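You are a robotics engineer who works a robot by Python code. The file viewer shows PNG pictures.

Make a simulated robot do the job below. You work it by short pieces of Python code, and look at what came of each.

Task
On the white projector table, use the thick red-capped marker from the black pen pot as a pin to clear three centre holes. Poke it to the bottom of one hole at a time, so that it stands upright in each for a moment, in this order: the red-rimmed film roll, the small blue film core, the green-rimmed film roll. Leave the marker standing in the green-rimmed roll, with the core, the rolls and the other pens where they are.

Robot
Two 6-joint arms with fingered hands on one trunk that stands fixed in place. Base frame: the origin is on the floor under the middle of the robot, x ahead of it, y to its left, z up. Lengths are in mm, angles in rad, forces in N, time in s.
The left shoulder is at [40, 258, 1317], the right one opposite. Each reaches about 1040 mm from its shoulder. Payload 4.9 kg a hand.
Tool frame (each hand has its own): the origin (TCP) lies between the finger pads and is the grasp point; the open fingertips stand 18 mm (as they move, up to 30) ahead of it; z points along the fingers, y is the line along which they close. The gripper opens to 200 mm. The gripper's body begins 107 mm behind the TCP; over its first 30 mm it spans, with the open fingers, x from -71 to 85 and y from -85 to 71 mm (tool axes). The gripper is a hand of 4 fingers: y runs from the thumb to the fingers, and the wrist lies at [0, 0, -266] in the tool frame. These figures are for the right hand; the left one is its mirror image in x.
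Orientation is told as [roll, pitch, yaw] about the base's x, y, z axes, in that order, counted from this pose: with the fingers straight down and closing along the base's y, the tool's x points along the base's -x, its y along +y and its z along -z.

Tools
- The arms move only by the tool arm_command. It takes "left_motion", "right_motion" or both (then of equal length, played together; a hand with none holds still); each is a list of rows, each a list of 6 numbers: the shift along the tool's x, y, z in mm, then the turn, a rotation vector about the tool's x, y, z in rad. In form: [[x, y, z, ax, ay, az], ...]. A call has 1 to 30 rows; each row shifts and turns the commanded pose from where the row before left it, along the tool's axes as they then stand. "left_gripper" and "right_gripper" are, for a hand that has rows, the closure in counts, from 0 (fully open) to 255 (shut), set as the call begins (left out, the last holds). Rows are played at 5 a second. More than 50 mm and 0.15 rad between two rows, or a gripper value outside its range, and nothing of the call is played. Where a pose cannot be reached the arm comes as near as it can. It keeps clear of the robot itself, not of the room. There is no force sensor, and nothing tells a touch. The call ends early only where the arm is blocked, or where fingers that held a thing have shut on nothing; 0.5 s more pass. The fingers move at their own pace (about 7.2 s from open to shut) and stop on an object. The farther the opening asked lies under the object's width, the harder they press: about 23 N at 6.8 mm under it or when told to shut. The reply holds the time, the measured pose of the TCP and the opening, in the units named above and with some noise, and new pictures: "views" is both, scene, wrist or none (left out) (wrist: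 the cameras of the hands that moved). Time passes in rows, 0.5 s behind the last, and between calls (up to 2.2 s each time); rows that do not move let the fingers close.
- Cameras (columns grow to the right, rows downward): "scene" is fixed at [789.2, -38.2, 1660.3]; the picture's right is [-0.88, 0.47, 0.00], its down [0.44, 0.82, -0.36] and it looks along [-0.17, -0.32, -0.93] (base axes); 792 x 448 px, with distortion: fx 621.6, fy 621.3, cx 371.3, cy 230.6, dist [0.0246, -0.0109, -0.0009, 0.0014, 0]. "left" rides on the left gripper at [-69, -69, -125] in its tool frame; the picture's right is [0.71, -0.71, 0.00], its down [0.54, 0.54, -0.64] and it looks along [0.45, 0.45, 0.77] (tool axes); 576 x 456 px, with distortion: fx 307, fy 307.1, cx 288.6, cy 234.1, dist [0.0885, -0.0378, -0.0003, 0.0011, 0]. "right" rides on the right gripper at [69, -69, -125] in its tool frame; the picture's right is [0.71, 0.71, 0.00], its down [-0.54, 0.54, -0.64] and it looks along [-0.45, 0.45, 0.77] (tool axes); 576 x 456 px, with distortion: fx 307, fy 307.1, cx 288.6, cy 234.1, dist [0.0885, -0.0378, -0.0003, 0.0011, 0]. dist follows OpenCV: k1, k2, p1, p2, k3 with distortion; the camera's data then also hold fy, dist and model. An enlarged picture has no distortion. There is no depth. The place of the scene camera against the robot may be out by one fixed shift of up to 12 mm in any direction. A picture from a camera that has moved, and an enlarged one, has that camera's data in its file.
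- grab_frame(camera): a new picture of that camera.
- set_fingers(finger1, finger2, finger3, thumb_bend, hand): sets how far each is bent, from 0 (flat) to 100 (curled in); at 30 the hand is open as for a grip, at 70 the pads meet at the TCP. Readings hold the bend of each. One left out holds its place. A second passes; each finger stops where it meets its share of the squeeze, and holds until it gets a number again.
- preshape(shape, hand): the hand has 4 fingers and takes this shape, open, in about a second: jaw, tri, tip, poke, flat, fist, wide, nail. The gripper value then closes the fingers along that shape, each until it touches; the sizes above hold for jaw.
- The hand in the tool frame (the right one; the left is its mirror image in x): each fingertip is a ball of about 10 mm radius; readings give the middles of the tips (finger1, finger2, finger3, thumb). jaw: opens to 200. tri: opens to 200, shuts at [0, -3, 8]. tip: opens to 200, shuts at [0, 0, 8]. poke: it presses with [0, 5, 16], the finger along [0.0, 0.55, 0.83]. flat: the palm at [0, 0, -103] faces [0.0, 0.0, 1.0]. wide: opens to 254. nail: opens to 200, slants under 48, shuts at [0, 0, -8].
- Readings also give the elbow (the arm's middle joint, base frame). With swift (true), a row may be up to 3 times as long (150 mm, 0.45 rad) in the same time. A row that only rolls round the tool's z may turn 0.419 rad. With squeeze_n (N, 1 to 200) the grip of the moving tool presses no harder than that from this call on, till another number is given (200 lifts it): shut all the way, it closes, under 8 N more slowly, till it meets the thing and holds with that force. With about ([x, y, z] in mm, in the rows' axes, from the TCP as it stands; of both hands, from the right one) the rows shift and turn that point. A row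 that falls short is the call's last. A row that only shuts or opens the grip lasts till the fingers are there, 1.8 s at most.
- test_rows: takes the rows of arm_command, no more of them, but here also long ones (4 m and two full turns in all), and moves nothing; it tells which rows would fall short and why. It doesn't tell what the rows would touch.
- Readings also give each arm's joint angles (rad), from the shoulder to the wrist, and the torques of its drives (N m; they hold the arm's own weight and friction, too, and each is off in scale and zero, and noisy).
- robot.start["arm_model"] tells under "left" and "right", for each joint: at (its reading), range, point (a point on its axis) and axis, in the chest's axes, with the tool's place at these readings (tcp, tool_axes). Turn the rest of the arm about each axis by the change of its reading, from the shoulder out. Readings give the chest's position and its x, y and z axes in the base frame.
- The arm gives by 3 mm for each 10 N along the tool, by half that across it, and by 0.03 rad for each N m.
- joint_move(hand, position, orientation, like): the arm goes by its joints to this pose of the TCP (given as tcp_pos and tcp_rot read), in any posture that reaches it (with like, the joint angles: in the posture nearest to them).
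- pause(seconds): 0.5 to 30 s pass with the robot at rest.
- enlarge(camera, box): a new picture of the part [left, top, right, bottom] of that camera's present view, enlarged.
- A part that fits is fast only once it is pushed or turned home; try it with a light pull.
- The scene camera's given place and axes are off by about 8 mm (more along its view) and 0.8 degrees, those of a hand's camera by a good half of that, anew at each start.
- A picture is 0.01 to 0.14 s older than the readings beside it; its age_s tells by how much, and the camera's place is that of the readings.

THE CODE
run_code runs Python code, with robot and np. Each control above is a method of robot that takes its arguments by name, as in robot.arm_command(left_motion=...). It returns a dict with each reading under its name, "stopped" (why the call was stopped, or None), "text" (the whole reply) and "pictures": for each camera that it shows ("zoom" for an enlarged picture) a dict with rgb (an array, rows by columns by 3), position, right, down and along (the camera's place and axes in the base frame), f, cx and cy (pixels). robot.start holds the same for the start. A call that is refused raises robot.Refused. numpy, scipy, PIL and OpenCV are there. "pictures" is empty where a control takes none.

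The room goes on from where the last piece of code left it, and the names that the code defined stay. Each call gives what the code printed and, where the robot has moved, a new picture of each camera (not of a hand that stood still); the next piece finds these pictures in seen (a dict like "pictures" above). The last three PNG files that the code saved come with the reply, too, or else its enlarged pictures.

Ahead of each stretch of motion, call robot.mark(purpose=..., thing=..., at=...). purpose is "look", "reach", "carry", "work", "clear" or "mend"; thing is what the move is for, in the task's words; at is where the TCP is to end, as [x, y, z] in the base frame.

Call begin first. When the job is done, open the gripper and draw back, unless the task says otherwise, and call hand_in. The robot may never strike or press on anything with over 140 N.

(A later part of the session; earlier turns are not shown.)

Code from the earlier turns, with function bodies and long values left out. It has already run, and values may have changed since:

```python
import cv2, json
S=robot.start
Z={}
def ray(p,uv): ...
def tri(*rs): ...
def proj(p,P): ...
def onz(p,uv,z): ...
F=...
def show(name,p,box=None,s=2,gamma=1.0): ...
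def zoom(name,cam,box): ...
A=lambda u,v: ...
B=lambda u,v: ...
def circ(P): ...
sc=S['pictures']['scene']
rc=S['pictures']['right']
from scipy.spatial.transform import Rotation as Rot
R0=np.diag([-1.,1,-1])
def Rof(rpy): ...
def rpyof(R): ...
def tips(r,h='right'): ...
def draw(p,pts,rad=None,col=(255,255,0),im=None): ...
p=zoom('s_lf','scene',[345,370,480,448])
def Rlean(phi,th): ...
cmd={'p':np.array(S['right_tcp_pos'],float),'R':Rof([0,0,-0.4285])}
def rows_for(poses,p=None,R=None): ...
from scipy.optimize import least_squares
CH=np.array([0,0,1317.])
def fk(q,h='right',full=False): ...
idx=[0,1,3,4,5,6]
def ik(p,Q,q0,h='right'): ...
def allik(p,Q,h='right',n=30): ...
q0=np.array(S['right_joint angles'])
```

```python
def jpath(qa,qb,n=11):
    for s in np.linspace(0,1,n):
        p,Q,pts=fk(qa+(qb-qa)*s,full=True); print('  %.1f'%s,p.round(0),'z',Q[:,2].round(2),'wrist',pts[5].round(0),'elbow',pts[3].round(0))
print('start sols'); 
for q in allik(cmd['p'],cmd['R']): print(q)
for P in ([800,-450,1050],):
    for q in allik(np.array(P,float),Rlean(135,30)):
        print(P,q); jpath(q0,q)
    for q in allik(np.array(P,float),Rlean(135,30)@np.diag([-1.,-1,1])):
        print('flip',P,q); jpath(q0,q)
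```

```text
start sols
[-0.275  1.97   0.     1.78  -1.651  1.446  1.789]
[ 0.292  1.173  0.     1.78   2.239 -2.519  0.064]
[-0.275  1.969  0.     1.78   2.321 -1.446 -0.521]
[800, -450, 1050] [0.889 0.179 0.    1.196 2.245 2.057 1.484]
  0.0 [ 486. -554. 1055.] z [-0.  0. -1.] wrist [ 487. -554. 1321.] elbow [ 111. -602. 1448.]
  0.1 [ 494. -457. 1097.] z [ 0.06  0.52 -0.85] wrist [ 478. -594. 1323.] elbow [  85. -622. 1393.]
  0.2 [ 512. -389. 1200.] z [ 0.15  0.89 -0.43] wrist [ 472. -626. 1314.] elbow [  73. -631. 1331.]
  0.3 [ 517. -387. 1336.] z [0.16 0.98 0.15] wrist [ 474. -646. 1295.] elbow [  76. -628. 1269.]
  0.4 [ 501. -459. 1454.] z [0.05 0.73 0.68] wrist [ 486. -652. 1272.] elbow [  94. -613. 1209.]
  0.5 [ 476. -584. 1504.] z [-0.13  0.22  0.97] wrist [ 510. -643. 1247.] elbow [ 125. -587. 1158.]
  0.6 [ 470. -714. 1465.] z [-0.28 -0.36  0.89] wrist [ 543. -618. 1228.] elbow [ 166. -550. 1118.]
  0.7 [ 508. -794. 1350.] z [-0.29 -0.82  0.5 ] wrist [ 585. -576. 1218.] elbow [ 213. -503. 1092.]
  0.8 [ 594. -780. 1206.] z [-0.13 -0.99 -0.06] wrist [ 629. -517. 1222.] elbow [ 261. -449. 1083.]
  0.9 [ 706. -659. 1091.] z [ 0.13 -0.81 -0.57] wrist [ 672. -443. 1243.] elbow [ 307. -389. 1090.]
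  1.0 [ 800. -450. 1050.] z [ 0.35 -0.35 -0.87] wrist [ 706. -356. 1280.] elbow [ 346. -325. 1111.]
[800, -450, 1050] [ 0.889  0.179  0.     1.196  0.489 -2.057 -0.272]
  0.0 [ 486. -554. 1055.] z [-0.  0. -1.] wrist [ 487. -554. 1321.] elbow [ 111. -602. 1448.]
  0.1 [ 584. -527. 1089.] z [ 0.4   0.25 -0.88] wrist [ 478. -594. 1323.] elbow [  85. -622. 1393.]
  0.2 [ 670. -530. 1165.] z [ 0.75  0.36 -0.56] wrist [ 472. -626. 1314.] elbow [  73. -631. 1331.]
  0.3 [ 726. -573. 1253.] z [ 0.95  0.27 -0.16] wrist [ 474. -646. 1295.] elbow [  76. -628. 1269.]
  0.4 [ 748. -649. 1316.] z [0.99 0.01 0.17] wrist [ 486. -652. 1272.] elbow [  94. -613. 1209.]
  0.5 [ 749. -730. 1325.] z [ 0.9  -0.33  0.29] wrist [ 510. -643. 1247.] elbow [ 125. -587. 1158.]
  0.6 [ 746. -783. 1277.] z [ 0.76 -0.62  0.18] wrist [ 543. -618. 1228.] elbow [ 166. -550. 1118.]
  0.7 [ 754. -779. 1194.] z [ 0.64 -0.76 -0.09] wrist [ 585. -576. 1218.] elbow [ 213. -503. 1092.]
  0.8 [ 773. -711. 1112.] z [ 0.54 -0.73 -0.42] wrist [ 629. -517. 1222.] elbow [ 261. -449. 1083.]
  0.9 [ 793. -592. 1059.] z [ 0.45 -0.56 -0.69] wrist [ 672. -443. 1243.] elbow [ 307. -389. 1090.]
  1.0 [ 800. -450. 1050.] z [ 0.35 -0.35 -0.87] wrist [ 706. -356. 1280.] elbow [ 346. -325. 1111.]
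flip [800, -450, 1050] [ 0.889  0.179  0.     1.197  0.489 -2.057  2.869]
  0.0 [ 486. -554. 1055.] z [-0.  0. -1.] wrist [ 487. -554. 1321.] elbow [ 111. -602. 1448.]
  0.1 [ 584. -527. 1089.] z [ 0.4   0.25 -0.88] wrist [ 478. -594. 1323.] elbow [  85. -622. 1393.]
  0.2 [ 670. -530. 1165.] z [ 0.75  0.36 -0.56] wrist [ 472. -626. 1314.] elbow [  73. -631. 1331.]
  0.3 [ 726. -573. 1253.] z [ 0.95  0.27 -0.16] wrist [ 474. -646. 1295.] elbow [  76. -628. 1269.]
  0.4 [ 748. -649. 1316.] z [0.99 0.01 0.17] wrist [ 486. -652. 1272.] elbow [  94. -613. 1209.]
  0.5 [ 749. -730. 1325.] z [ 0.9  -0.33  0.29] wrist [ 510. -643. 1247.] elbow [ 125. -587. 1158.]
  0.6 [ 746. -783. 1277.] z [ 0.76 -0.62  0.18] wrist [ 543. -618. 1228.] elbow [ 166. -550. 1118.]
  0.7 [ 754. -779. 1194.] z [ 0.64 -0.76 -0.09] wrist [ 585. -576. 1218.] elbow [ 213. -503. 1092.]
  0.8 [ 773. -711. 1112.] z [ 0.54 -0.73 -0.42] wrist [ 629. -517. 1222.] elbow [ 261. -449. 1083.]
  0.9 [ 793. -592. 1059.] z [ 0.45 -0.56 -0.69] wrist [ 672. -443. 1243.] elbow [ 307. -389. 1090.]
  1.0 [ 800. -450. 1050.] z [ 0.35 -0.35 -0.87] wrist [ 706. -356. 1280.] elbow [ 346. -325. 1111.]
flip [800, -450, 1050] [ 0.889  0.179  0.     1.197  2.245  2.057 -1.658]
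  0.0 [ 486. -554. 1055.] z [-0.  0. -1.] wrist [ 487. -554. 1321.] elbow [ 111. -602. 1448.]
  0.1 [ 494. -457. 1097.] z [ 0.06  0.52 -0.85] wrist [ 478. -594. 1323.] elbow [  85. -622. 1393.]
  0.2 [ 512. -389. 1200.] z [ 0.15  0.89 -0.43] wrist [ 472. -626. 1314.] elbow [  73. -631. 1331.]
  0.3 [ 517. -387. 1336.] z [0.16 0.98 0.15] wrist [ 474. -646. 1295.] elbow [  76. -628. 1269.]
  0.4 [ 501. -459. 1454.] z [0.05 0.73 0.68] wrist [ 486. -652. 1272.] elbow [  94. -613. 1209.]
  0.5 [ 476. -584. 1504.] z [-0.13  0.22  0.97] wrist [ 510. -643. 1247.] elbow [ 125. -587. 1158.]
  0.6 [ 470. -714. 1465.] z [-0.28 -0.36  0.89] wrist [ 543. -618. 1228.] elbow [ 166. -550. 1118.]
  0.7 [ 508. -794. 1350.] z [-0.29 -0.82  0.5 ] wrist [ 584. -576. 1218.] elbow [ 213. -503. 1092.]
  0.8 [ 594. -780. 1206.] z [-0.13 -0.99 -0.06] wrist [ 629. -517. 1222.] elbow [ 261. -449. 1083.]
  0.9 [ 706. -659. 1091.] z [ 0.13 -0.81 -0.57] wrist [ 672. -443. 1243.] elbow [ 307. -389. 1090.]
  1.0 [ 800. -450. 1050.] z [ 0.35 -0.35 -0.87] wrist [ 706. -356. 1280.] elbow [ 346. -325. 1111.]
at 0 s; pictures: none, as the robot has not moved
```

```python
Q=Rlean(135,30); W=np.array([720,-470,1060.])
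qs=[q for q in allik(W,Q) if q[5]<0]; print(qs)
robot.mark(purpose='reach',thing='thick red-capped marker',at=[835,-457,885])
try:
    r=robot.joint_move(hand='right',position=W.tolist(),orientation=rpyof(Q).tolist(),like=qs[0].tolist())
    print(r['text']); cmd={'p':W.copy(),'R':Q.copy()}; LOG=[(W.copy(),Q.copy(),r)]
    r=robot.preshape(shape='tip',hand='right'); print(r['text']); LOG.append((W.copy(),Q.copy(),r))
except robot.Refused as e: print('refused',e)
```

```text
[array([ 0.703,  0.287,  0.   ,  1.544,  0.769, -2.327, -0.11 ])]
clock: 7.4
left_tcp_pos: [737.1, 29.5, 998.1]
left_tcp_rot: [0.003, 0.001, -0.429]
left_gripper_width: 199.8
left_shape: jaw
left_bend: [30.0, 30.0, 30.0, 30.0]
left_fingertips: [[-110.3, 0.7, 7.9], [0.0, 110.5, 8.6], [109.5, 0.8, 8.2], [0.1, -110.2, 8.0]]
left_joint angles: [1.054, -0.347, 0.0, 0.806, 0.735, -2.405, 2.306]
left_joint torques: [35.51, -3.37, -1.3, 11.49, -0.03, -0.01, -0.14]
left_elbow: [359.8, 130.7, 1171.6]
right_tcp_pos: [720.4, -469.8, 1060.4]
right_tcp_rot: [0.004, -0.528, -0.784]
right_gripper_width: 199.9
right_shape: jaw
right_bend: [30.0, 30.0, 30.0, 30.0]
right_fingertips: [[109.4, 0.4, 8.3], [-0.4, 108.7, 8.5], [-109.1, -0.2, 8.4], [-0.3, -110.2, 8.5]]
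right_joint angles: [0.7, 0.29, 0.0, 1.55, 0.768, -2.321, -0.113]
right_joint torques: [23.07, 7.32, 0.02, 11.54, -0.24, 0.0, -0.58]
right_elbow: [295.4, -366.7, 1067.1]
chest position: [-0.1, -0.4, 1316.4]
chest axes: [[1.0, 0.0, 0.0001], [0.0, 1.0, 0.0001], [-0.0001, -0.0001, 1.0]]
clock: 8.3
left_tcp_pos: [737.2, 29.6, 998.0]
left_tcp_rot: [0.003, 0.001, -0.429]
left_gripper_width: 199.8
left_shape: jaw
left_bend: [30.0, 30.0, 30.0, 30.0]
left_fingertips: [[-110.3, 0.7, 7.9], [0.0, 110.5, 8.6], [109.5, 0.8, 8.2], [0.1, -110.2, 8.0]]
left_joint angles: [1.054, -0.347, 0.0, 0.806, 0.735, -2.405, 2.306]
left_joint torques: [36.12, -3.26, -1.3, 11.47, 0.02, -0.02, -0.16]
left_elbow: [359.8, 130.7, 1171.6]
right_tcp_pos: [720.5, -469.8, 1060.2]
right_tcp_rot: [0.005, -0.527, -0.785]
right_gripper_width: 199.9
right_shape: tip
right_bend: [0.0, 30.0, 0.0, 30.0]
right_fingertips: [[139.8, 0.4, -8.5], [-0.4, 108.7, 8.5], [-139.9, 0.0, -8.0], [-0.3, -110.2, 8.5]]
right_joint angles: [0.7, 0.29, 0.0, 1.55, 0.768, -2.32, -0.113]
right_joint torques: [23.92, 7.17, -1.18, 11.07, -0.24, -0.14, -0.61]
right_elbow: [295.4, -366.7, 1067.1]
chest position: [-0.0, -0.3, 1316.4]
chest axes: [[1.0, 0.0, 0.0], [0.0, 1.0, 0.0], [0.0, 0.0, 1.0]]
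at 8 s; pictures: scene, right
```

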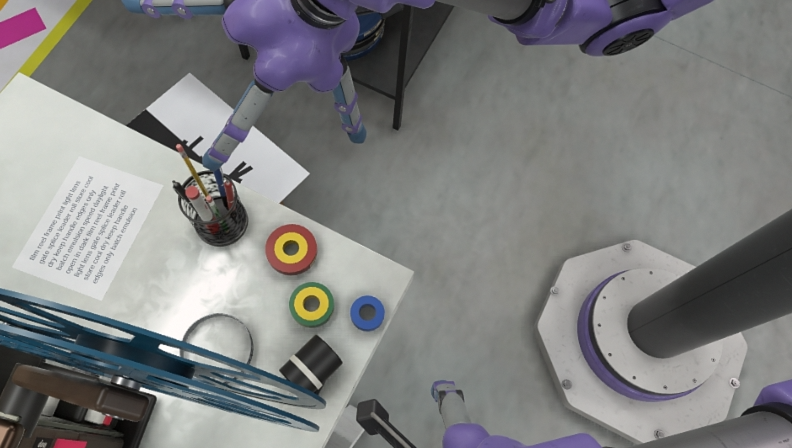

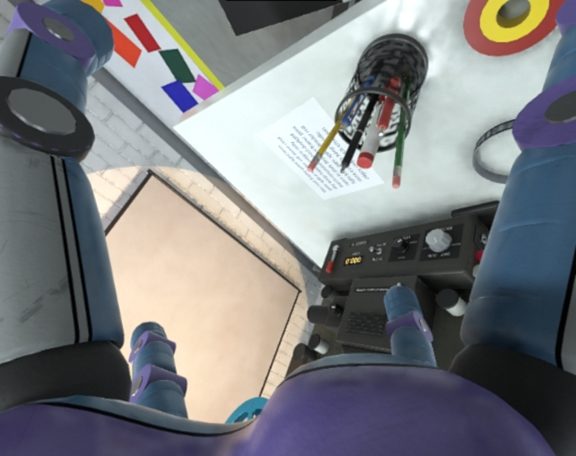

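```python
V1=dict(seen); R1=r
print({a:b for a,b in seen['right'].items() if a!='rgb'})
show('a',zoom('r1_pot','right',[300,70,420,195]),None,2)
show('b',zoom('r1_roll','right',[456,0,576,70]),None,1.5)
show('c',draw(zoom('s1_f','scene',[120,0,400,180]),tips(r),10),None,1.5)
```

```text
{'position': array([ 584.3, -431.4, 1132.9]), 'right': array([ 0.065,  0.933, -0.354]), 'down': array([0.482, 0.281, 0.83 ]), 'along': array([ 0.874, -0.225, -0.431]), 'f': 307.0, 'cx': 288.6, 'cy': 234.1, 'fy': 307.1, 'dist': array([ 0.088, -0.038, -0.   ,  0.001,  0.   ]), 'model': 'radial', 'age_s': 0.019}
at 8 s; pictures: a.png, b.png, c.png
```

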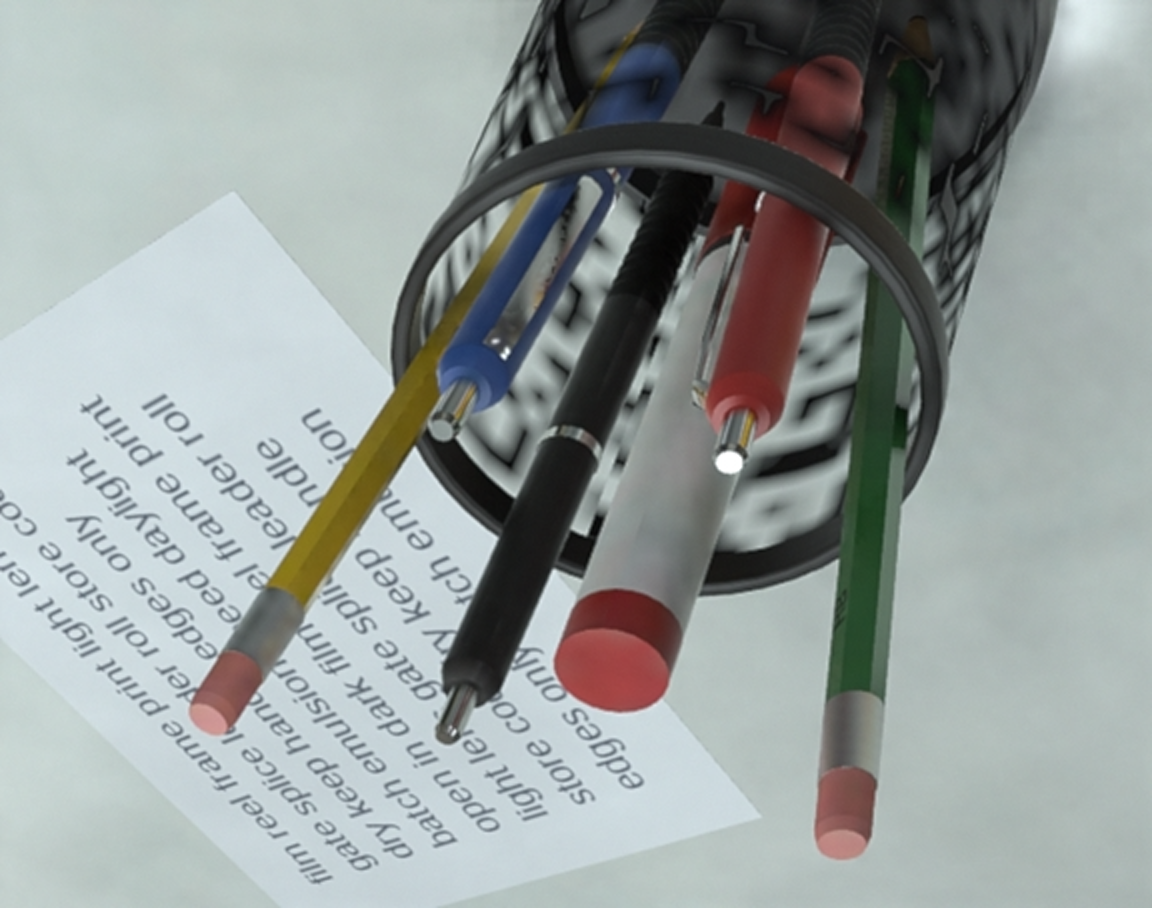

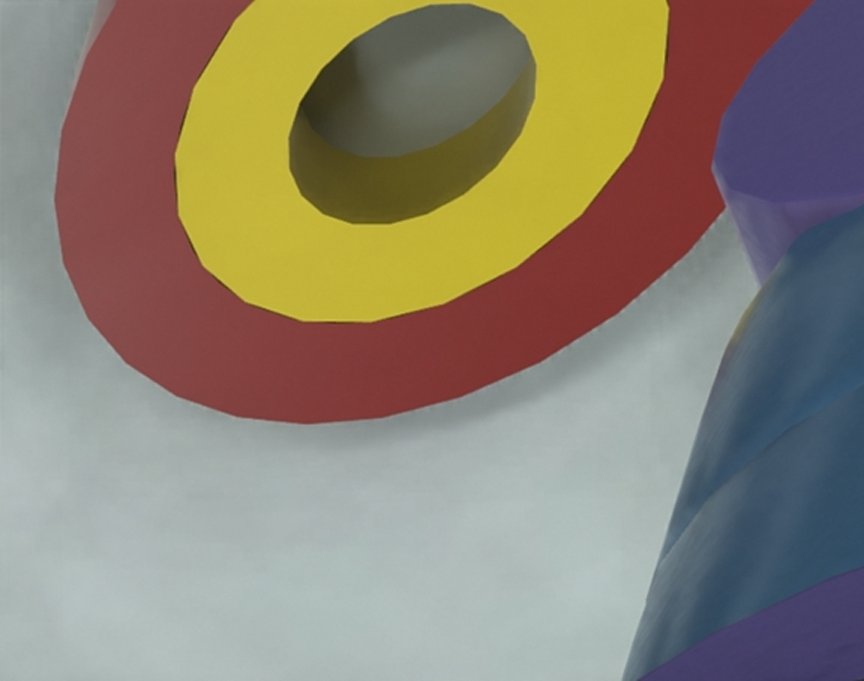

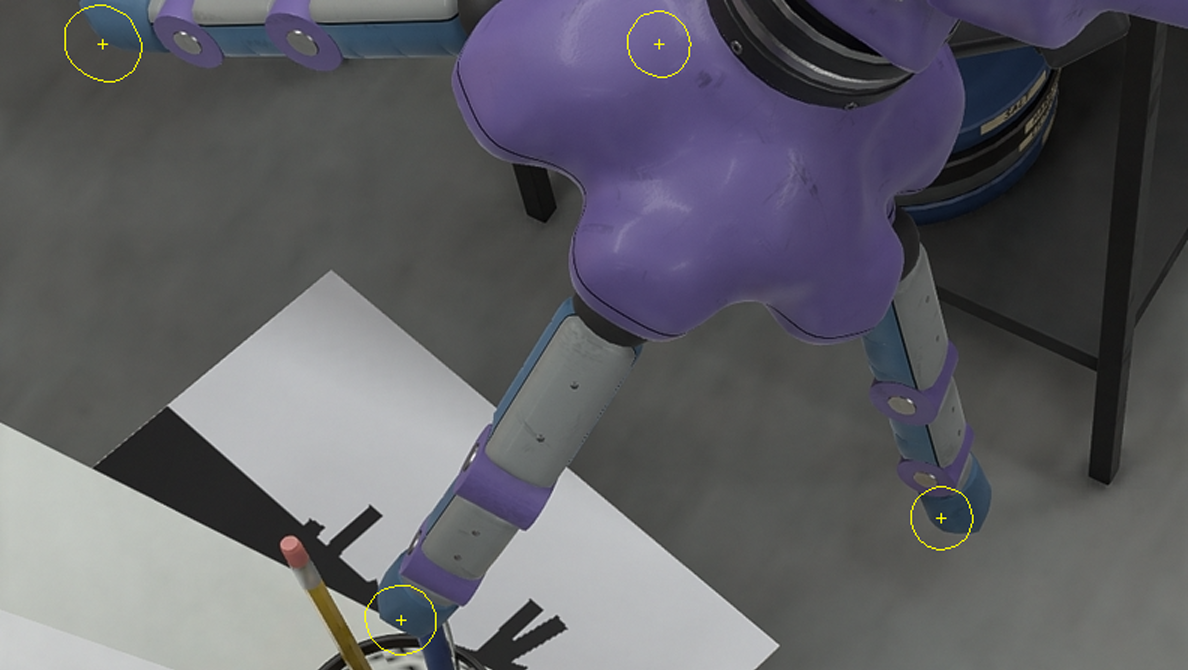

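```python
def mask(p,col):
    im=cv2.GaussianBlur(p['rgb'],(3,3),0).astype(float);R_,G_,B_=im[...,0],im[...,1],im[...,2]
    if col=='yellow':
        y=np.minimum(R_,G_)-B_; top=np.percentile(y[y>50],70); return (y>0.78*top)
    if col=='blue':
        y=B_-R_; top=np.percentile(y[y>40],70); return y>0.8*top
def ring(p,col,near,z=779):
    m=mask(p,col).astype(np.uint8)
    cs,h=cv2.findContours(m,cv2.RETR_CCOMP,cv2.CHAIN_APPROX_NONE); out=[]
    for c,hh in zip(cs,h[0]):
        c=c[:,0]; c=c[(c[:,0]>0)&(c[:,1]>0)&(c[:,0]<m.shape[1]-1)&(c[:,1]<m.shape[0]-1)]
        if len(c)<60: continue
        P=np.array([onz(p,uv,z) for uv in c]); cc,rr,sd=circ(P)
        if np.linalg.norm(cc-near)<25: out.append((proj(p,np.r_[cc,z])[0],cc,rr,sd))
    return out
for n in ('s_rolls','r_rolls','r1_roll'):
    for col,near in (('yellow',[746,-370]),('yellow',[757,-279]),('blue',[691,-230])):
        try:
            for o in ring(Z[n],col,np.array(near)): print(n,col,*o)
        except Exception as e: print(n,col,'-')
show('a',zoom('s1_paper','scene',[0,60,200,310]),None,1.5)
show('b',zoom('r1_paper','right',[165,85,390,210]),None,2)
show('c',Z['r_fing'],None,2)
```

```text
s_rolls yellow [270.528 120.006] [ 748.708 -373.196] 24.129816419070686 0.1738894894212171
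s_rolls yellow [270.548 120.332] [ 748.769 -373.043] 13.219402194303663 0.14520092288106493
s_rolls yellow [335.784 297.834] [ 759.189 -281.403] 24.322675436147595 0.1529838172163011
s_rolls yellow [336.073 297.801] [ 759.065 -281.355] 13.072653155208785 0.1344960706825814
s_rolls blue [514.96  325.927] [ 693.182 -231.59 ] 24.143343646727338 0.17147669179948632
s_rolls blue [514.86  325.514] [ 693.132 -231.78 ] 13.179760730251212 0.13375036396569032
r_rolls yellow [124.793 216.778] [ 743.7   -368.368] 23.72316707933167 0.20250246740323918
r_rolls yellow [124.727 216.698] [ 743.666 -368.416] 12.764134221208904 0.196811058106871
r_rolls yellow [299.176 282.496] [ 753.895 -277.819] 23.71595944016645 0.20867777445668856
r_rolls yellow [299.165 282.098] [ 753.668 -277.959] 12.84487084953431 0.24646988435673764
r_rolls blue [479.219 212.094] [ 688.735 -229.314] 23.79318846687382 0.2152859369505743
r_rolls blue [479.318 212.562] [ 688.956 -229.108] 12.946720952500018 0.22077494568838354
r1_roll yellow [272.922  77.746] [ 751.93  -365.923] 24.23950175249355 0.09806442167309734
r1_roll yellow [272.489  77.746] [ 751.938 -365.992] 12.538266427827926 0.07002632214545669
at 8 s; pictures: a.png, b.png, c.png
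```

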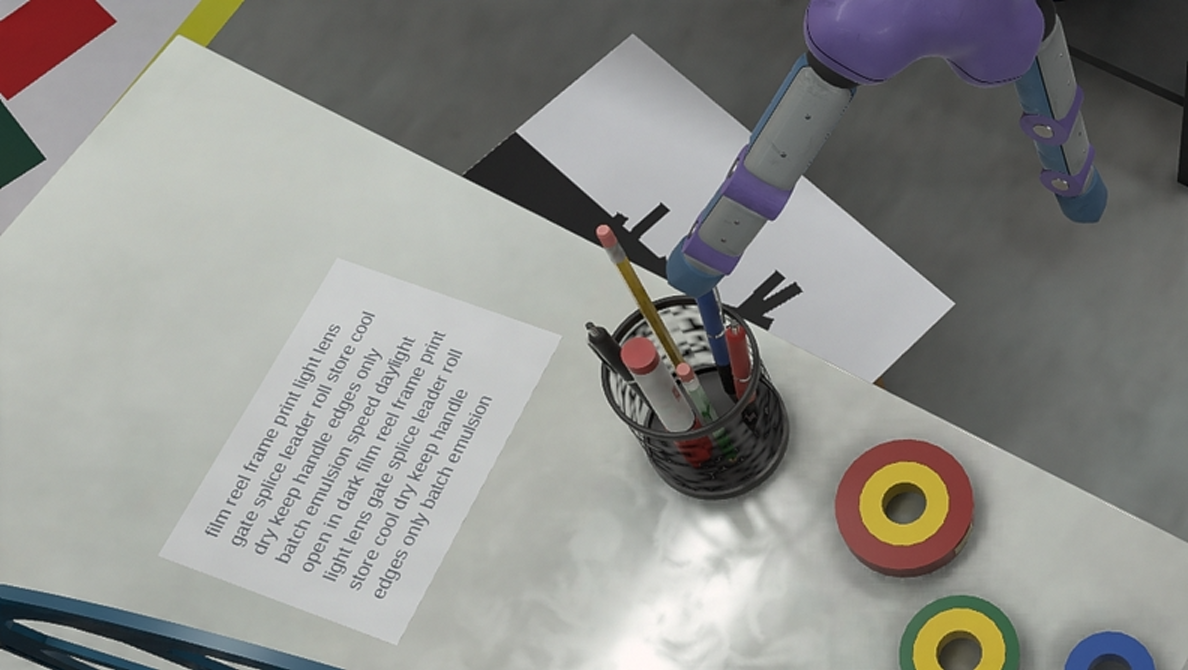

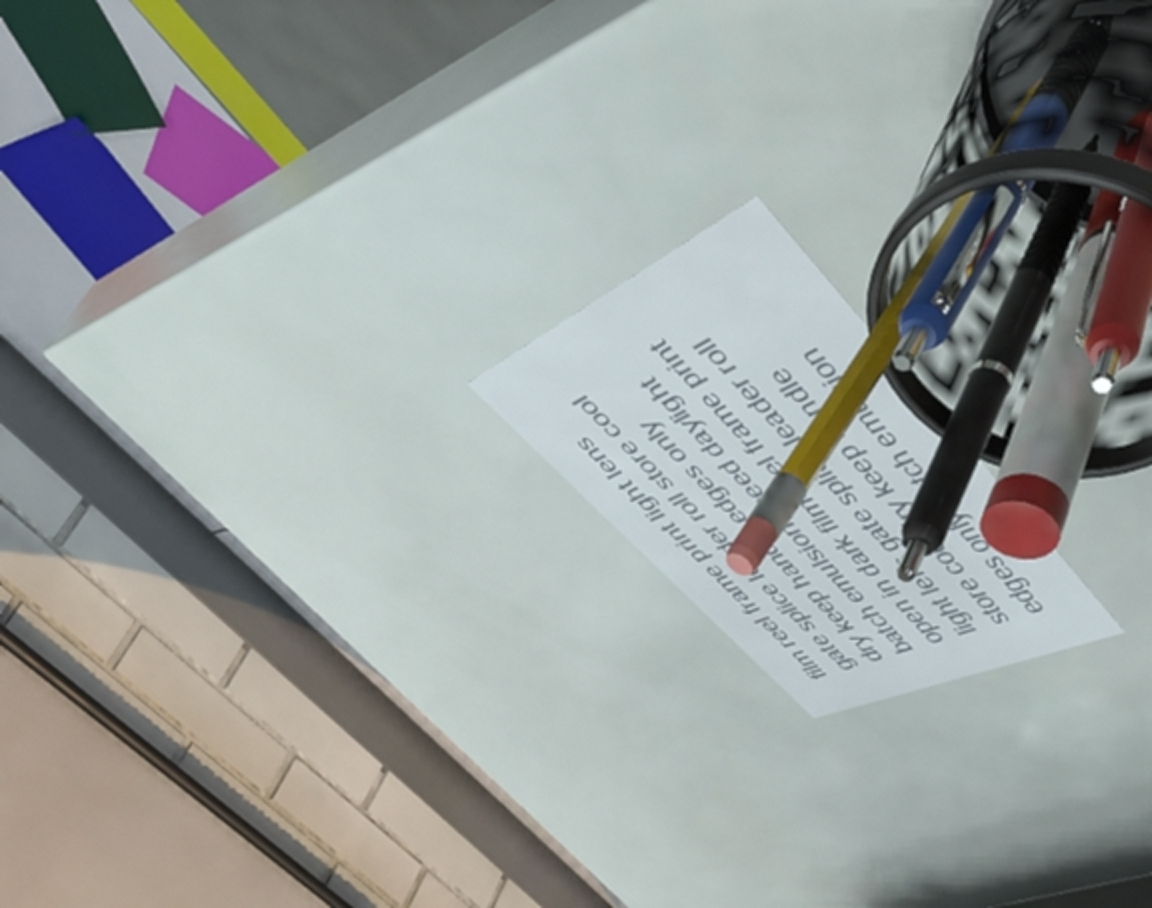

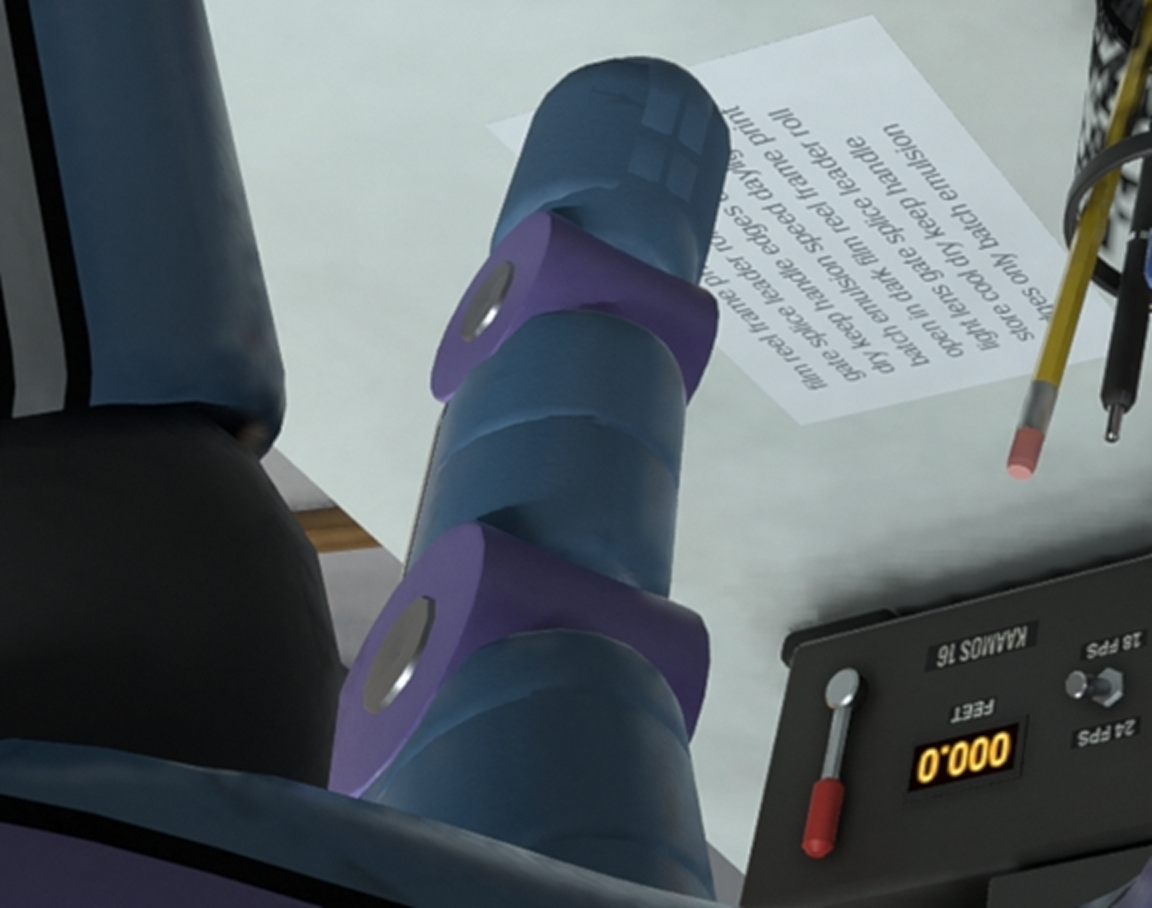

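```python
OBS=[] # (point, picture name, uv, sigma px)
def ob(pt,n,uv,s=1,sig=1.0): OBS.append((pt,n,((uv[0]+.5)/s-.5,(uv[1]+.5)/s-.5),sig))
for k in ('marker','yel','grn','blk','blu','red','corner'):
    for n,uv in F[k]: ob(k,n,uv,1,1.5)
for k,a,b in (('Rroll',(270.5,120.1),(124.8,216.7)),('Groll',(335.9,297.8),(299.2,282.3)),('Bcore',(514.9,325.7),(479.3,212.3))):
    ob(k,'s_rolls',a,1,.6);ob(k,'r_rolls',b,1,.6)
ob('Rroll','r1_roll',(272.7,77.7),1,.6)
for k,uv in dict(marker=(611,670),yel=(209,718),grn=(841,844),blk=(447,736),blu=(441,429),red=(729,461),pA=(233,191),pD=(760,817)).items(): ob(k,'r1_pot',uv,2)
for k,uv in dict(pA=(561,336),pB=(337,258),pC=(158,556),pD=(399,645),c2=(177,35)).items(): ob(k,'s1_paper',uv,1.5)
for k,uv in dict(pA=(756,196),pB=(468,384),pC=(815,717),pD=(1125,631),c2=(44,353)).items(): ob(k,'r1_paper',uv,2)
for k,uv in dict(pA=(872,15),pB=(485,126),pC=(802,425)).items(): ob(k,'r_fing',uv,2)
KNOWN=[(tips(S)[1],'s_rf',(385,203),8),(tips(S,'left')[3],'s_lf',(562,118),10),
       (tips(R1)[1],'s1_f',(413/1.5,601/1.5),4),(tips(R1)[0],'s1_f',(955/1.5,497/1.5),4)]
LEVEL=[['corner','c2','pA','pB','pC','pD'],['Rroll','Groll','Bcore']]
def corr(p,c):
    M=np.c_[p['right'],p['down'],p['along']]; M=Rot.from_matrix(M).as_matrix()
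    q=dict(p); q['position']=p['position']+M@c[:3]; M=M@Rot.from_rotvec(c[3:]).as_matrix()
    q['right'],q['down'],q['along']=M.T; return q
def pin(p,P):
    d=P-p['position']; z=d@p['along']; return np.array([p['cx']+p['f']*(d@p['right'])/z,p['cy']+p['f']*(d@p['down'])/z])
def BA(verbose=True):
    global PTS,CS,CR,CP
    names=sorted({o[0] for o in OBS}); poses=sorted({o[1].split('_')[0] for o in OBS if o[1][0]=='r'})
    X=np.array([tri(*[ray(Z[n],uv) for k,n,uv,_ in OBS if k==nm])[0] for nm in names])
    n0=12+6*len(poses)
    def f(x):
        P=dict(zip(names,x[n0:].reshape(-1,3))); cams={}
        for n in {o[1] for o in OBS}|{o[1] for o in KNOWN}:
            if n[0]=='s': cams[n]=corr(Z[n],x[:6])
            else:
                i=poses.index(n.split('_')[0]); cams[n]=corr(Z[n],x[6:12]+x[12+6*i:18+6*i])
        res=[(pin(cams[n],P[k])-uv)/s for k,n,uv,s in OBS]
        res+=[(pin(cams[n] if n[0]=='s' else corr(Z[n],x[6:12]),Pk)-uv)/s for Pk,n,uv,s in KNOWN]
        for L in LEVEL:
            z=np.array([P[k][2] for k in L]); res.append((z-z.mean())/.4)
        res+=[x[:3]/8,x[3:6]/.012,x[6:9]/3.5,x[9:12]/.006,(x[12:n0].reshape(-1,6)/[.5,.5,.5,.0015,.0015,.0015]).ravel()]
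        return np.concatenate(res)
    s=least_squares(f,np.r_[np.zeros(n0),X.ravel()],x_scale='jac')
    sd=np.sqrt(np.diag(np.linalg.inv(s.jac.T@s.jac)))
    PTS=dict(zip(names,s.x[n0:].reshape(-1,3)));CS=s.x[:6];CR=s.x[6:12];CP=dict(zip(poses,s.x[12:n0].reshape(-1,6)))
    print('cost',s.cost,'n',len(s.fun),'\nscene',CS[:3],CS[3:]*1000,sd[:3],'\nright',CR[:3],CR[3:]*1000,sd[6:9],sd[9:12]*1000)
    for k,v in CP.items(): print(k,v[:3],v[3:]*1000)
    for k,e in zip(names,sd[n0:].reshape(-1,3)): print(k,PTS[k].round(1),e.round(1))
    for i,o in enumerate(OBS+KNOWN):
        if np.abs(s.fun[2*i:2*i+2]).max()>1.5: print('res',o[0],o[1],s.fun[2*i:2*i+2])
BA()
```

```text
cost 9.51740881471165 n 125 
scene [-9.546  2.243 -3.071] [ -3.521   8.516 -12.826] [3.076 3.067 2.309] 
right [-2.414 -0.156 -3.992] [-2.671 -6.039 -5.254] [1.237 2.791 1.099] [2.358 2.787 2.371]
r [-0.028  0.19  -0.09 ] [-0.717 -0.288 -0.168]
r1 [-0.021 -0.193  0.009] [ 0.55  -0.09  -0.161]
Bcore [ 695.7 -227.8  773.4] [1.4 1.5 3.5]
Groll [ 762.6 -276.9  773.4] [1.4 1.5 3.5]
Rroll [ 752.9 -369.1  773.3] [1.4 1.6 3.5]
blk [ 859.4 -478.1  903.5] [1.2 2.  3. ]
blu [ 799.8 -483.8  903.3] [1.2 1.9 3. ]
c2 [1030.6 -874.   757.3] [2.7 4.1 3.6]
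corner [ 601.8 -254.5  757.2] [1.6 1.6 3.6]
grn [ 825.9 -419.2  933. ] [1.1 1.7 2.9]
marker [ 843.8 -456.3  897.3] [1.2 1.9 3. ]
pA [ 888.7 -563.5  757.3] [1.8 2.3 3.6]
pB [ 990.7 -673.9  757.4] [2.2 2.9 3.6]
pC [1138.4 -537.8  757.3] [2.8 2.7 3.6]
pD [1035.8 -427.3  757.5] [2.3 2.2 3.6]
red [ 795.2 -446.7  903.1] [1.2 1.8 3. ]
yel [ 833.  -506.5  932.6] [1.2 2.  2.9]
at 8 s; pictures: none, as the robot has not moved
```

```python
def ease(n): 
    t=np.arange(1,n+1)/n; return t*t*(3-2*t)
def line(P,Q=None,n=10,p=None,R=None):
    p=cmd['p'] if p is None else p; R=cmd['R'] if R is None else R; Q=R if Q is None else Q
    P=np.array(P,float); w=Rot.from_matrix(R.T@Q).as_rotvec()
    return [(p+(P-p)*s,R@Rot.from_rotvec(w*s).as_matrix()) for s in ease(n)]
def brief(r):
    print('stopped',r['stopped'],'t',r['clock'])
    for k in ('tcp_pos','tcp_rot','gripper_width','bend','fingertips','joint angles','joint torques'): print(' ',k,r['right_'+k])
    print('  cmd',cmd['p'],rpyof(cmd['R']))
def go(poses,**kw):
    global cmd
    rows=rows_for(poses)
    t=robot.test_rows(right_motion=rows)['text']
    if 'would fall short' in t: print(t); raise RuntimeError('short')
    r=robot.arm_command(right_motion=rows,**kw)
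    cmd={'p':poses[-1][0].copy(),'R':poses[-1][1].copy()}; LOG.append((cmd['p'],cmd['R'],r)); brief(r); return r
print(robot.test_rows(right_motion=rows_for([(np.array(P,float),Q) for P in ([844,-456,970],[848,-459,876],[844,-456,1070],[753,-369,910],[753,-369,874],[696,-228,910],[696,-228,874],[763,-277,874])]))['text'])
print(ik(np.array([848,-459,876.]),Q,R1['right_joint angles']))
r=go(line([844,-456,970],Q,26),right_gripper=207)
```

```text
right hand would fall short: row 6, 7 (row 6: the arm would meet the robot's body; short by 35.0 mm and 0.0 rad; another posture of the arm reaches the last pose)
right fingertips at the last pose, as now bent (base frame): [[674.0, -188.0, 811.0], [843.0, -203.0, 867.0], [846.0, -360.0, 951.0], [688.0, -358.0, 867.0]]
(array([ 0.947,  0.151,  0.   ,  0.645,  0.152, -1.409, -0.442]), np.float64(6.638264220562404e-13))
stopped None t 16.4
  tcp_pos [843.3, -456.2, 969.9]
  tcp_rot [0.0, -0.527, -0.784]
  gripper_width 38.4
  bend [0.0, 63.0, 0.0, 62.0]
  fingertips [[144.2, -0.2, -10.9], [0.3, 27.4, 8.4], [-144.2, 0.4, -10.3], [-0.7, -29.6, 8.5]]
  joint angles [0.949, 0.159, 0.0, 0.876, 0.29, -1.696, -0.393]
  joint torques [30.27, 4.16, -0.61, 13.05, -0.48, 0.22, -0.59]
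  cmd [ 844. -456.  970.] [ 0.    -0.524 -0.785]
at 16 s; pictures: scene, right
```

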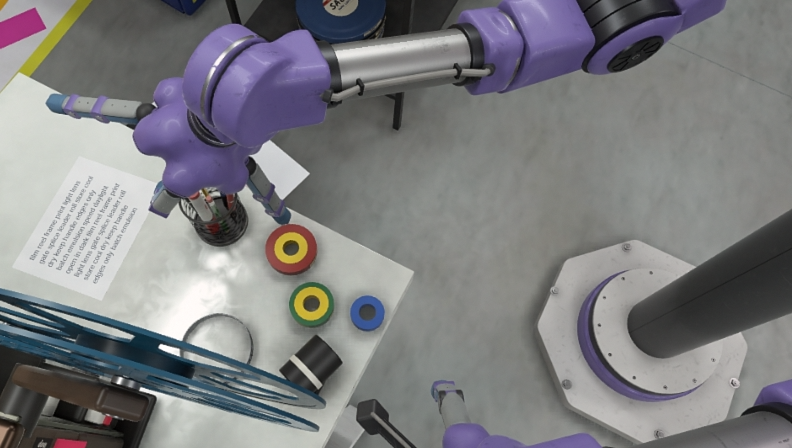

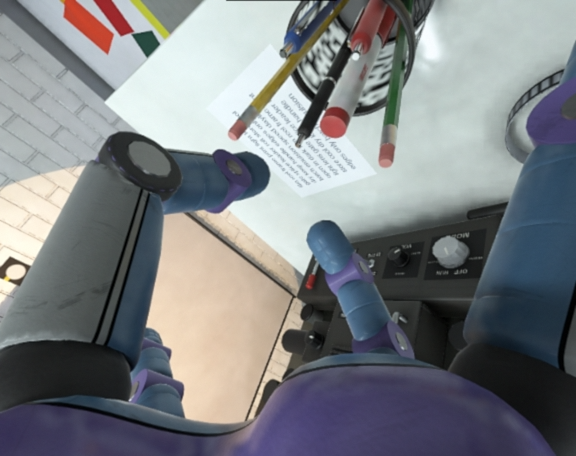

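```python
R2=r; V2=dict(seen)
show('a',zoom('r2_pot','right',[215,30,410,205]),None,2)
p=zoom('r2_fing','right',[90,90,430,360]); show('b',draw(corr(p,CR),tips(r),10),None,2)
p=zoom('s2_f','scene',[30,80,310,240]); show('c',draw(corr(p,CS),tips(r),10),None,1.5)
```

```text
at 16 s; pictures: a.png, b.png, c.png
```

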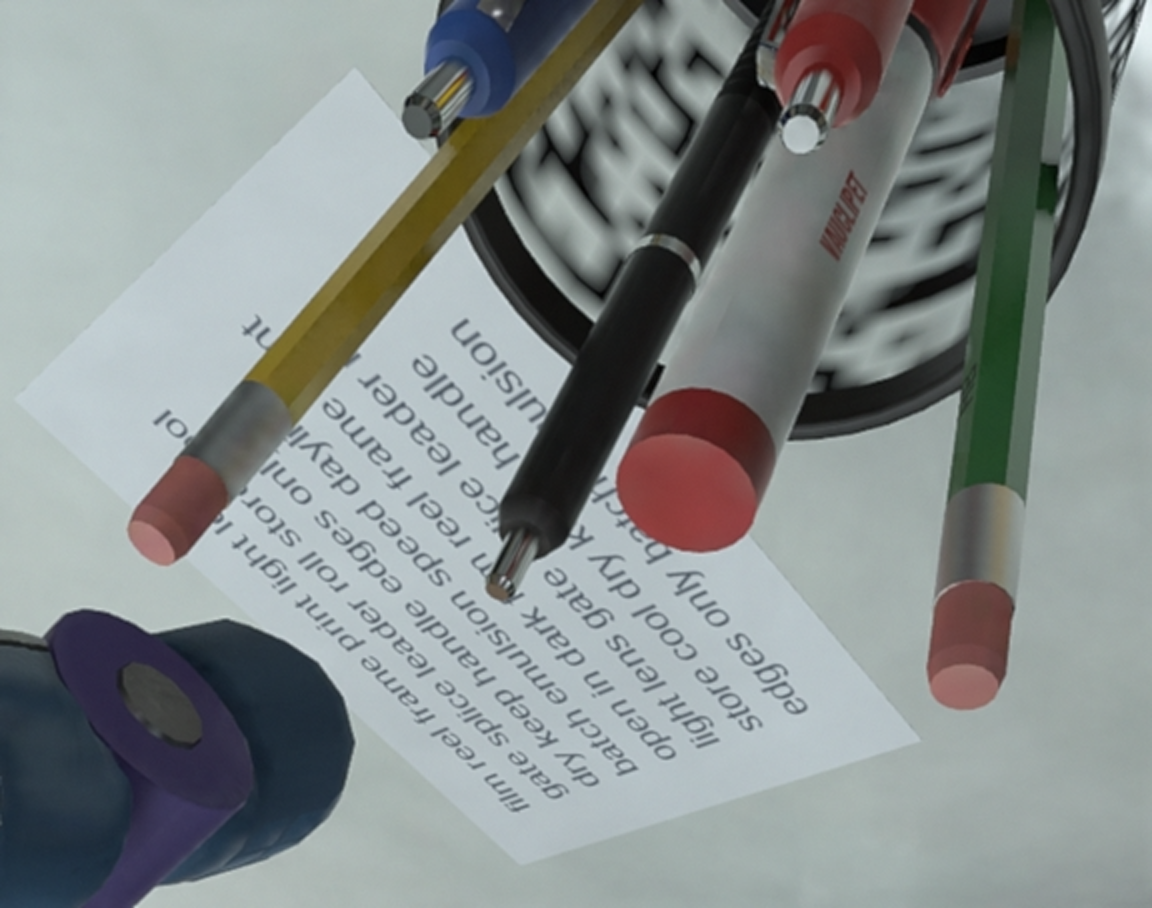

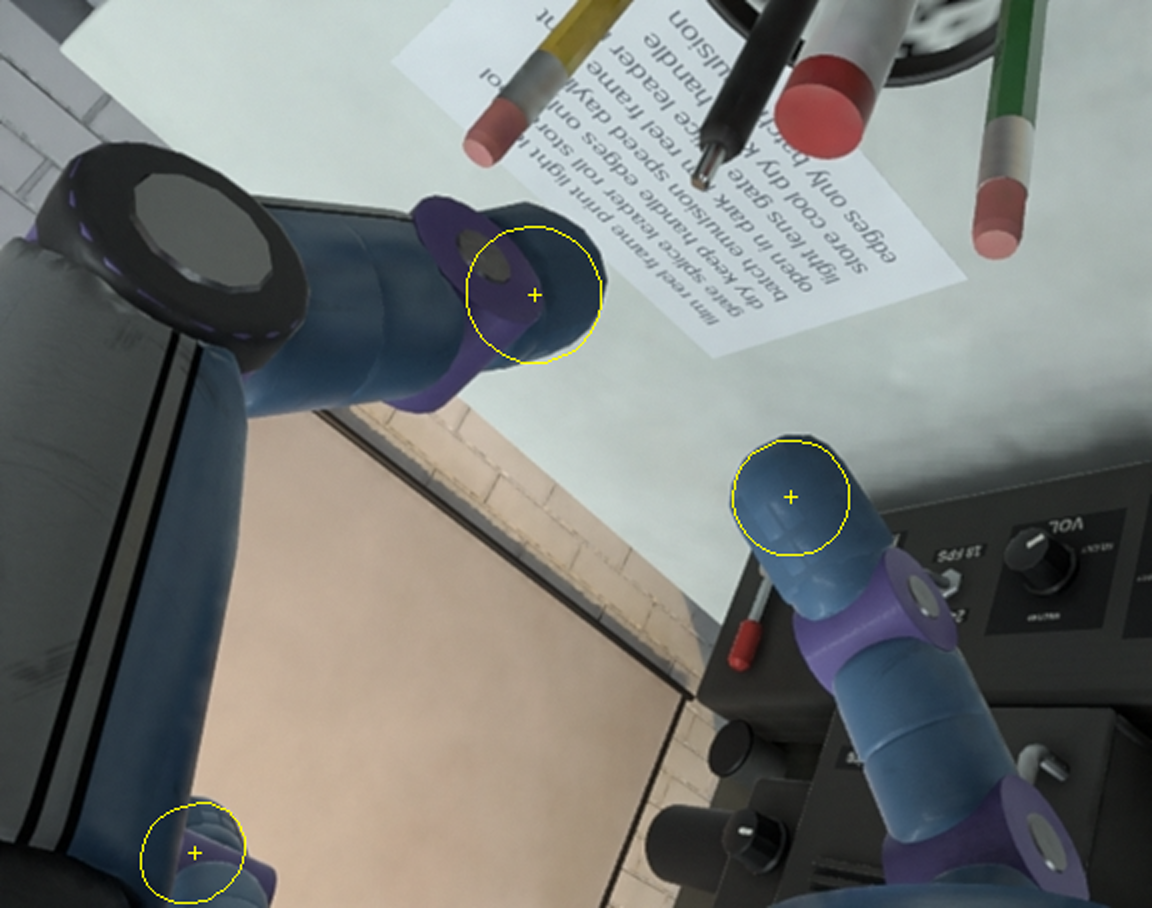

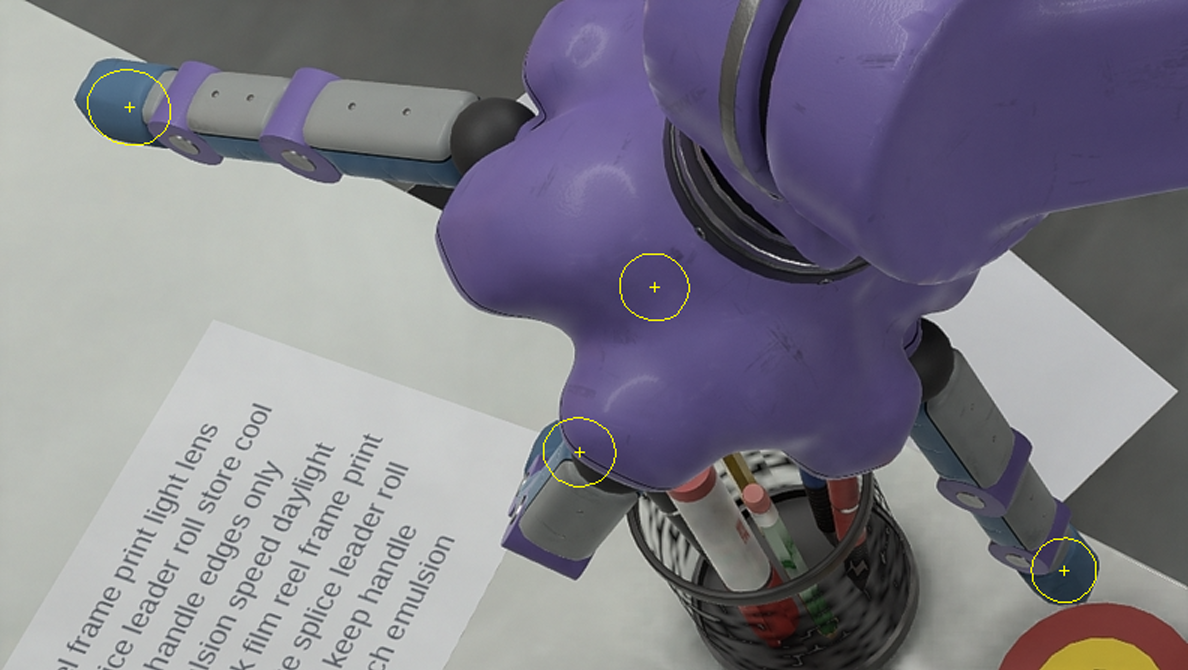

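```python
for k,uv in dict(marker=(686,493),yel=(152,543),grn=(964,686),blk=(499,594),blu=(418,121),red=(801,135),pA=(354,68),pB=(16,400),pC=(522,865),pD=(921,740)).items(): ob(k,'r2_pot',uv,2)
ob('c2','r2_fing',(60,48),2)
KNOWN+=[(tips(R2)[1],'r2_fing',(794/2,498/2),3),(tips(R2)[3],'r2_fing',(527/2,284/2),4),(tips(R2)[2],'s2_f',(124/1.5,101/1.5),4),(tips(R2)[0],'s2_f',(1061/1.5,562/1.5),4)]
BA()
def ray_tool(n,uv,r):
    o,d=ray(corr(Z[n],CR),uv); Rr=Rof(r['right_tcp_rot']); return Rr.T@(o-r['right_tcp_pos']),Rr.T@d
for nm,uv,x in (('f2 dip',(923,595),11),('f2 pip',(1048,842),12.5),('th dip',(484,254),11),('th pip',(203,232),14)):
    o,d=ray_tool('r2_fing',np.array(uv)/2,R2); print(nm,o+d*(x-o[0])/d[0])
pc=corr(Z['r2_pot'],CR+CP['r2'])
print('marker top',circ([onz(pc,np.array(uv)/2,PTS['marker'][2]) for uv in [(616,480),(670,433),(740,465),(756,505),(700,552),(640,530)]]))
```

```text
cost 16.137153102141067 n 161 
scene [-10.166   2.114  -2.647] [ -3.949   9.461 -13.43 ] [2.614 2.777 1.749] 
right [-2.228  0.203 -3.587] [-3.182 -4.801 -5.9  ] [0.647 0.806 0.915] [1.938 1.961 2.074]
r [-0.087  0.267 -0.006] [-0.819 -0.336 -0.06 ]
r1 [ 0.107 -0.097 -0.264] [ 0.918 -0.05   0.533]
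r2 [ 0.081 -0.205  0.121] [-0.265  0.343 -0.812]
Bcore [ 695.6 -227.3  774.2] [1.  1.  1.4]
Groll [ 762.4 -276.3  774.3] [1.1 0.9 1.3]
Rroll [ 752.8 -368.4  774.1] [1.  0.8 1.3]
blk [ 859.4 -477.1  904.3] [0.9 0.8 1.1]
blu [ 799.7 -482.9  903.8] [0.8 0.7 1. ]
c2 [1029.6 -871.6  758.1] [2.  2.2 1.5]
corner [ 601.8 -254.   758.1] [1.1 1.2 1.4]
grn [ 825.8 -418.4  933.5] [0.8 0.7 1. ]
marker [ 843.5 -455.5  897.8] [0.8 0.7 1.1]
pA [ 888.3 -562.3  758.3] [1.2 1.  1.4]
pB [ 990.3 -672.2  758.2] [1.6 1.3 1.5]
pC [1137.6 -536.3  758.2] [2.  1.2 1.5]
pD [1035.3 -426.1  758.4] [1.7 1.  1.5]
red [ 795.2 -445.8  903.6] [0.8 0.7 1.1]
yel [ 832.8 -505.6  933.2] [0.8 0.7 1. ]
f2 dip [11.    46.261 -9.877]
f2 pip [ 12.5    62.239 -48.04 ]
th dip [ 11.    -43.659 -14.547]
th pip [ 14.    -69.41  -49.341]
marker top (array([ 843.741, -455.484]), np.float64(8.57300742583853), np.float64(0.06029422341745315))
at 16 s; pictures: none, as the robot has not moved
```

```python
c3=corr(Z['r_pot3'],CR+CP['r']); cs3=corr(Z['s_pot3'],CS)
MB,e=tri(ray(c3,A(510,440)),ray(cs3,B(482,642))); print('marker bottom',MB,e[0])
BOT={n:onz(c3,uv,761) for n,uv in dict(blu=A(440,208),red=A(622,248),yel=A(322,275),grn=A(668,345),blk=A(350,440)).items()}; print(BOT)
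for z in (850,853,856):
    print(z,circ([onz(corr(Z['r_pot2'],CR),uv,z) for uv in [(143,140),(280,68),(415,150),(290,232),(180,200),(380,95)]]),
      circ([onz(corr(Z['s_pot'],CS),uv,z) for uv in [(271,232),(372,141),(470,225),(372,317),(300,295),(440,168)]]))
def pen_pts(n):
    t=np.linspace(.5,1,60)[:,None];P=BOT[n]+(PTS[n]-BOT[n])*t
    rad=np.full(60,3.8) if n in('yel','grn') else np.where(P[:,2]>PTS[n][2]-8,2,5.3)
    return P,rad
def fing_pts():
    out=[]
    for ch in ([(0,27.4,8.4,11),(0,46,-10,13),(0,63,-48,15),(0,55,-110,15)],[(0,-29.6,8.4,12),(0,-44,-14,14),(0,-69,-49,16),(0,-55,-110,16)]):
        ch=np.array(ch,float)
        for a,b in zip(ch[:-1],ch[1:]): out+= [a+(b-a)*t for t in np.linspace(0,1,12)]
    return np.array(out)
FP=fing_pts()
def clear(G,Q):
    p=G-8.4*Q[:,2]; out={}
    for n in BOT:
        P,rad=pen_pts(n); m=1e9
        for dz in np.arange(0,80,4):
            Wp=p+FP[:,:3]@Q.T+[0,0,dz]
            m=min(m,(np.linalg.norm(Wp[:,None]-P[None],axis=2)-FP[:,3:]-rad[None]).min())
        out[n]=round(float(m),1)
    return out
for zg in (888,884):
  for phi in (115,120,125,130,135,140):
    for th in (30,35):
        G=np.array([843.6,-455.5,zg]);Qq=Rlean(phi,th);q,e=ik(G-8.4*Qq[:,2],Qq,R2['right_joint angles'])
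        print(zg,phi,th,clear(G,Qq),q[3].round(2),round(e,1))
```

```text
marker bottom [ 843.29  -454.97   764.286] [ 0.31  -0.404  0.202]
{'blu': array([ 813.529, -472.845,  761.   ]), 'red': array([ 812.317, -452.259,  761.   ]), 'yel': array([ 828.192, -481.63 ,  761.   ]), 'grn': array([ 825.102, -442.255,  761.   ]), 'blk': array([ 852.806, -470.466,  761.   ])}
850 (array([ 833.743, -459.704]), np.float64(39.92608765407306), np.float64(0.43856755902734673)) (array([ 829.61 , -464.442]), np.float64(39.96726027936014), np.float64(0.8678786513915894))
853 (array([ 829.766, -460.882]), np.float64(39.566370041316205), np.float64(0.4346162458724796)) (array([ 829.499, -462.876]), np.float64(39.81959834894762), np.float64(0.8646722110169954))
856 (array([ 825.788, -462.061]), np.float64(39.20665242853773), np.float64(0.4306649327175771)) (array([ 829.388, -461.309]), np.float64(39.671936418555745), np.float64(0.861465770642448))
888 115 30 {'blu': -0.3, 'red': 2.2, 'yel': 18.5, 'grn': 28.0, 'blk': 17.6} 0.24 0.0
888 115 35 {'blu': 0.2, 'red': 0.5, 'yel': 18.5, 'grn': 27.9, 'blk': 17.6} 0.44 0.0
888 120 30 {'blu': -2.9, 'red': 5.6, 'yel': 15.9, 'grn': 30.0, 'blk': 19.3} 0.49 0.0
888 120 35 {'blu': -2.5, 'red': 3.9, 'yel': 15.9, 'grn': 30.0, 'blk': 19.3} 0.6 0.0
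888 125 30 {'blu': -5.1, 'red': 9.1, 'yel': 13.4, 'grn': 28.3, 'blk': 21.0} 0.62 0.0
888 125 35 {'blu': -4.9, 'red': 7.5, 'yel': 13.4, 'grn': 28.3, 'blk': 21.0} 0.72 0.0
888 130 30 {'blu': -7.0, 'red': 12.7, 'yel': 10.9, 'grn': 26.3, 'blk': 20.4} 0.7 0.0
888 130 35 {'blu': -6.8, 'red': 11.1, 'yel': 10.9, 'grn': 26.3, 'blk': 20.4} 0.8 0.0
888 135 30 {'blu': -8.6, 'red': 16.2, 'yel': 8.5, 'grn': 24.2, 'blk': 18.6} 0.77 0.0
888 135 35 {'blu': -9.0, 'red': 14.7, 'yel': 8.5, 'grn': 24.1, 'blk': 18.6} 0.87 0.0
888 140 30 {'blu': -8.5, 'red': 19.7, 'yel': 6.2, 'grn': 21.9, 'blk': 16.8} 0.83 0.0
888 140 35 {'blu': -10.1, 'red': 18.3, 'yel': 6.2, 'grn': 21.6, 'blk': 16.8} 0.92 0.0
884 115 30 {'blu': -1.0, 'red': 0.4, 'yel': 18.0, 'grn': 27.5, 'blk': 17.4} 0.17 0.4
884 115 35 {'blu': -0.2, 'red': -1.4, 'yel': 18.0, 'grn': 27.4, 'blk': 17.4} 0.42 0.0
884 120 30 {'blu': -4.0, 'red': 4.1, 'yel': 15.4, 'grn': 29.5, 'blk': 19.2} 0.48 0.0
884 120 35 {'blu': -3.3, 'red': 2.3, 'yel': 15.4, 'grn': 29.5, 'blk': 19.2} 0.59 0.0
884 125 30 {'blu': -6.8, 'red': 7.8, 'yel': 12.9, 'grn': 28.1, 'blk': 20.8} 0.6 0.0
884 125 35 {'blu': -6.3, 'red': 6.0, 'yel': 12.9, 'grn': 28.1, 'blk': 20.8} 0.7 0.0
884 130 30 {'blu': -8.8, 'red': 11.5, 'yel': 10.4, 'grn': 26.2, 'blk': 20.2} 0.69 0.0
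884 130 35 {'blu': -8.8, 'red': 9.8, 'yel': 10.4, 'grn': 26.2, 'blk': 20.2} 0.79 0.0
884 135 30 {'blu': -11.3, 'red': 15.2, 'yel': 8.0, 'grn': 24.1, 'blk': 18.4} 0.76 0.0
884 135 35 {'blu': -10.9, 'red': 13.6, 'yel': 8.0, 'grn': 24.0, 'blk': 18.4} 0.86 0.0
884 140 30 {'blu': -11.3, 'red': 18.9, 'yel': 5.7, 'grn': 21.8, 'blk': 16.6} 0.82 0.0
884 140 35 {'blu': -12.8, 'red': 17.3, 'yel': 5.7, 'grn': 21.5, 'blk': 16.6} 0.92 0.0
at 16 s; pictures: none, as the robot has not moved
```

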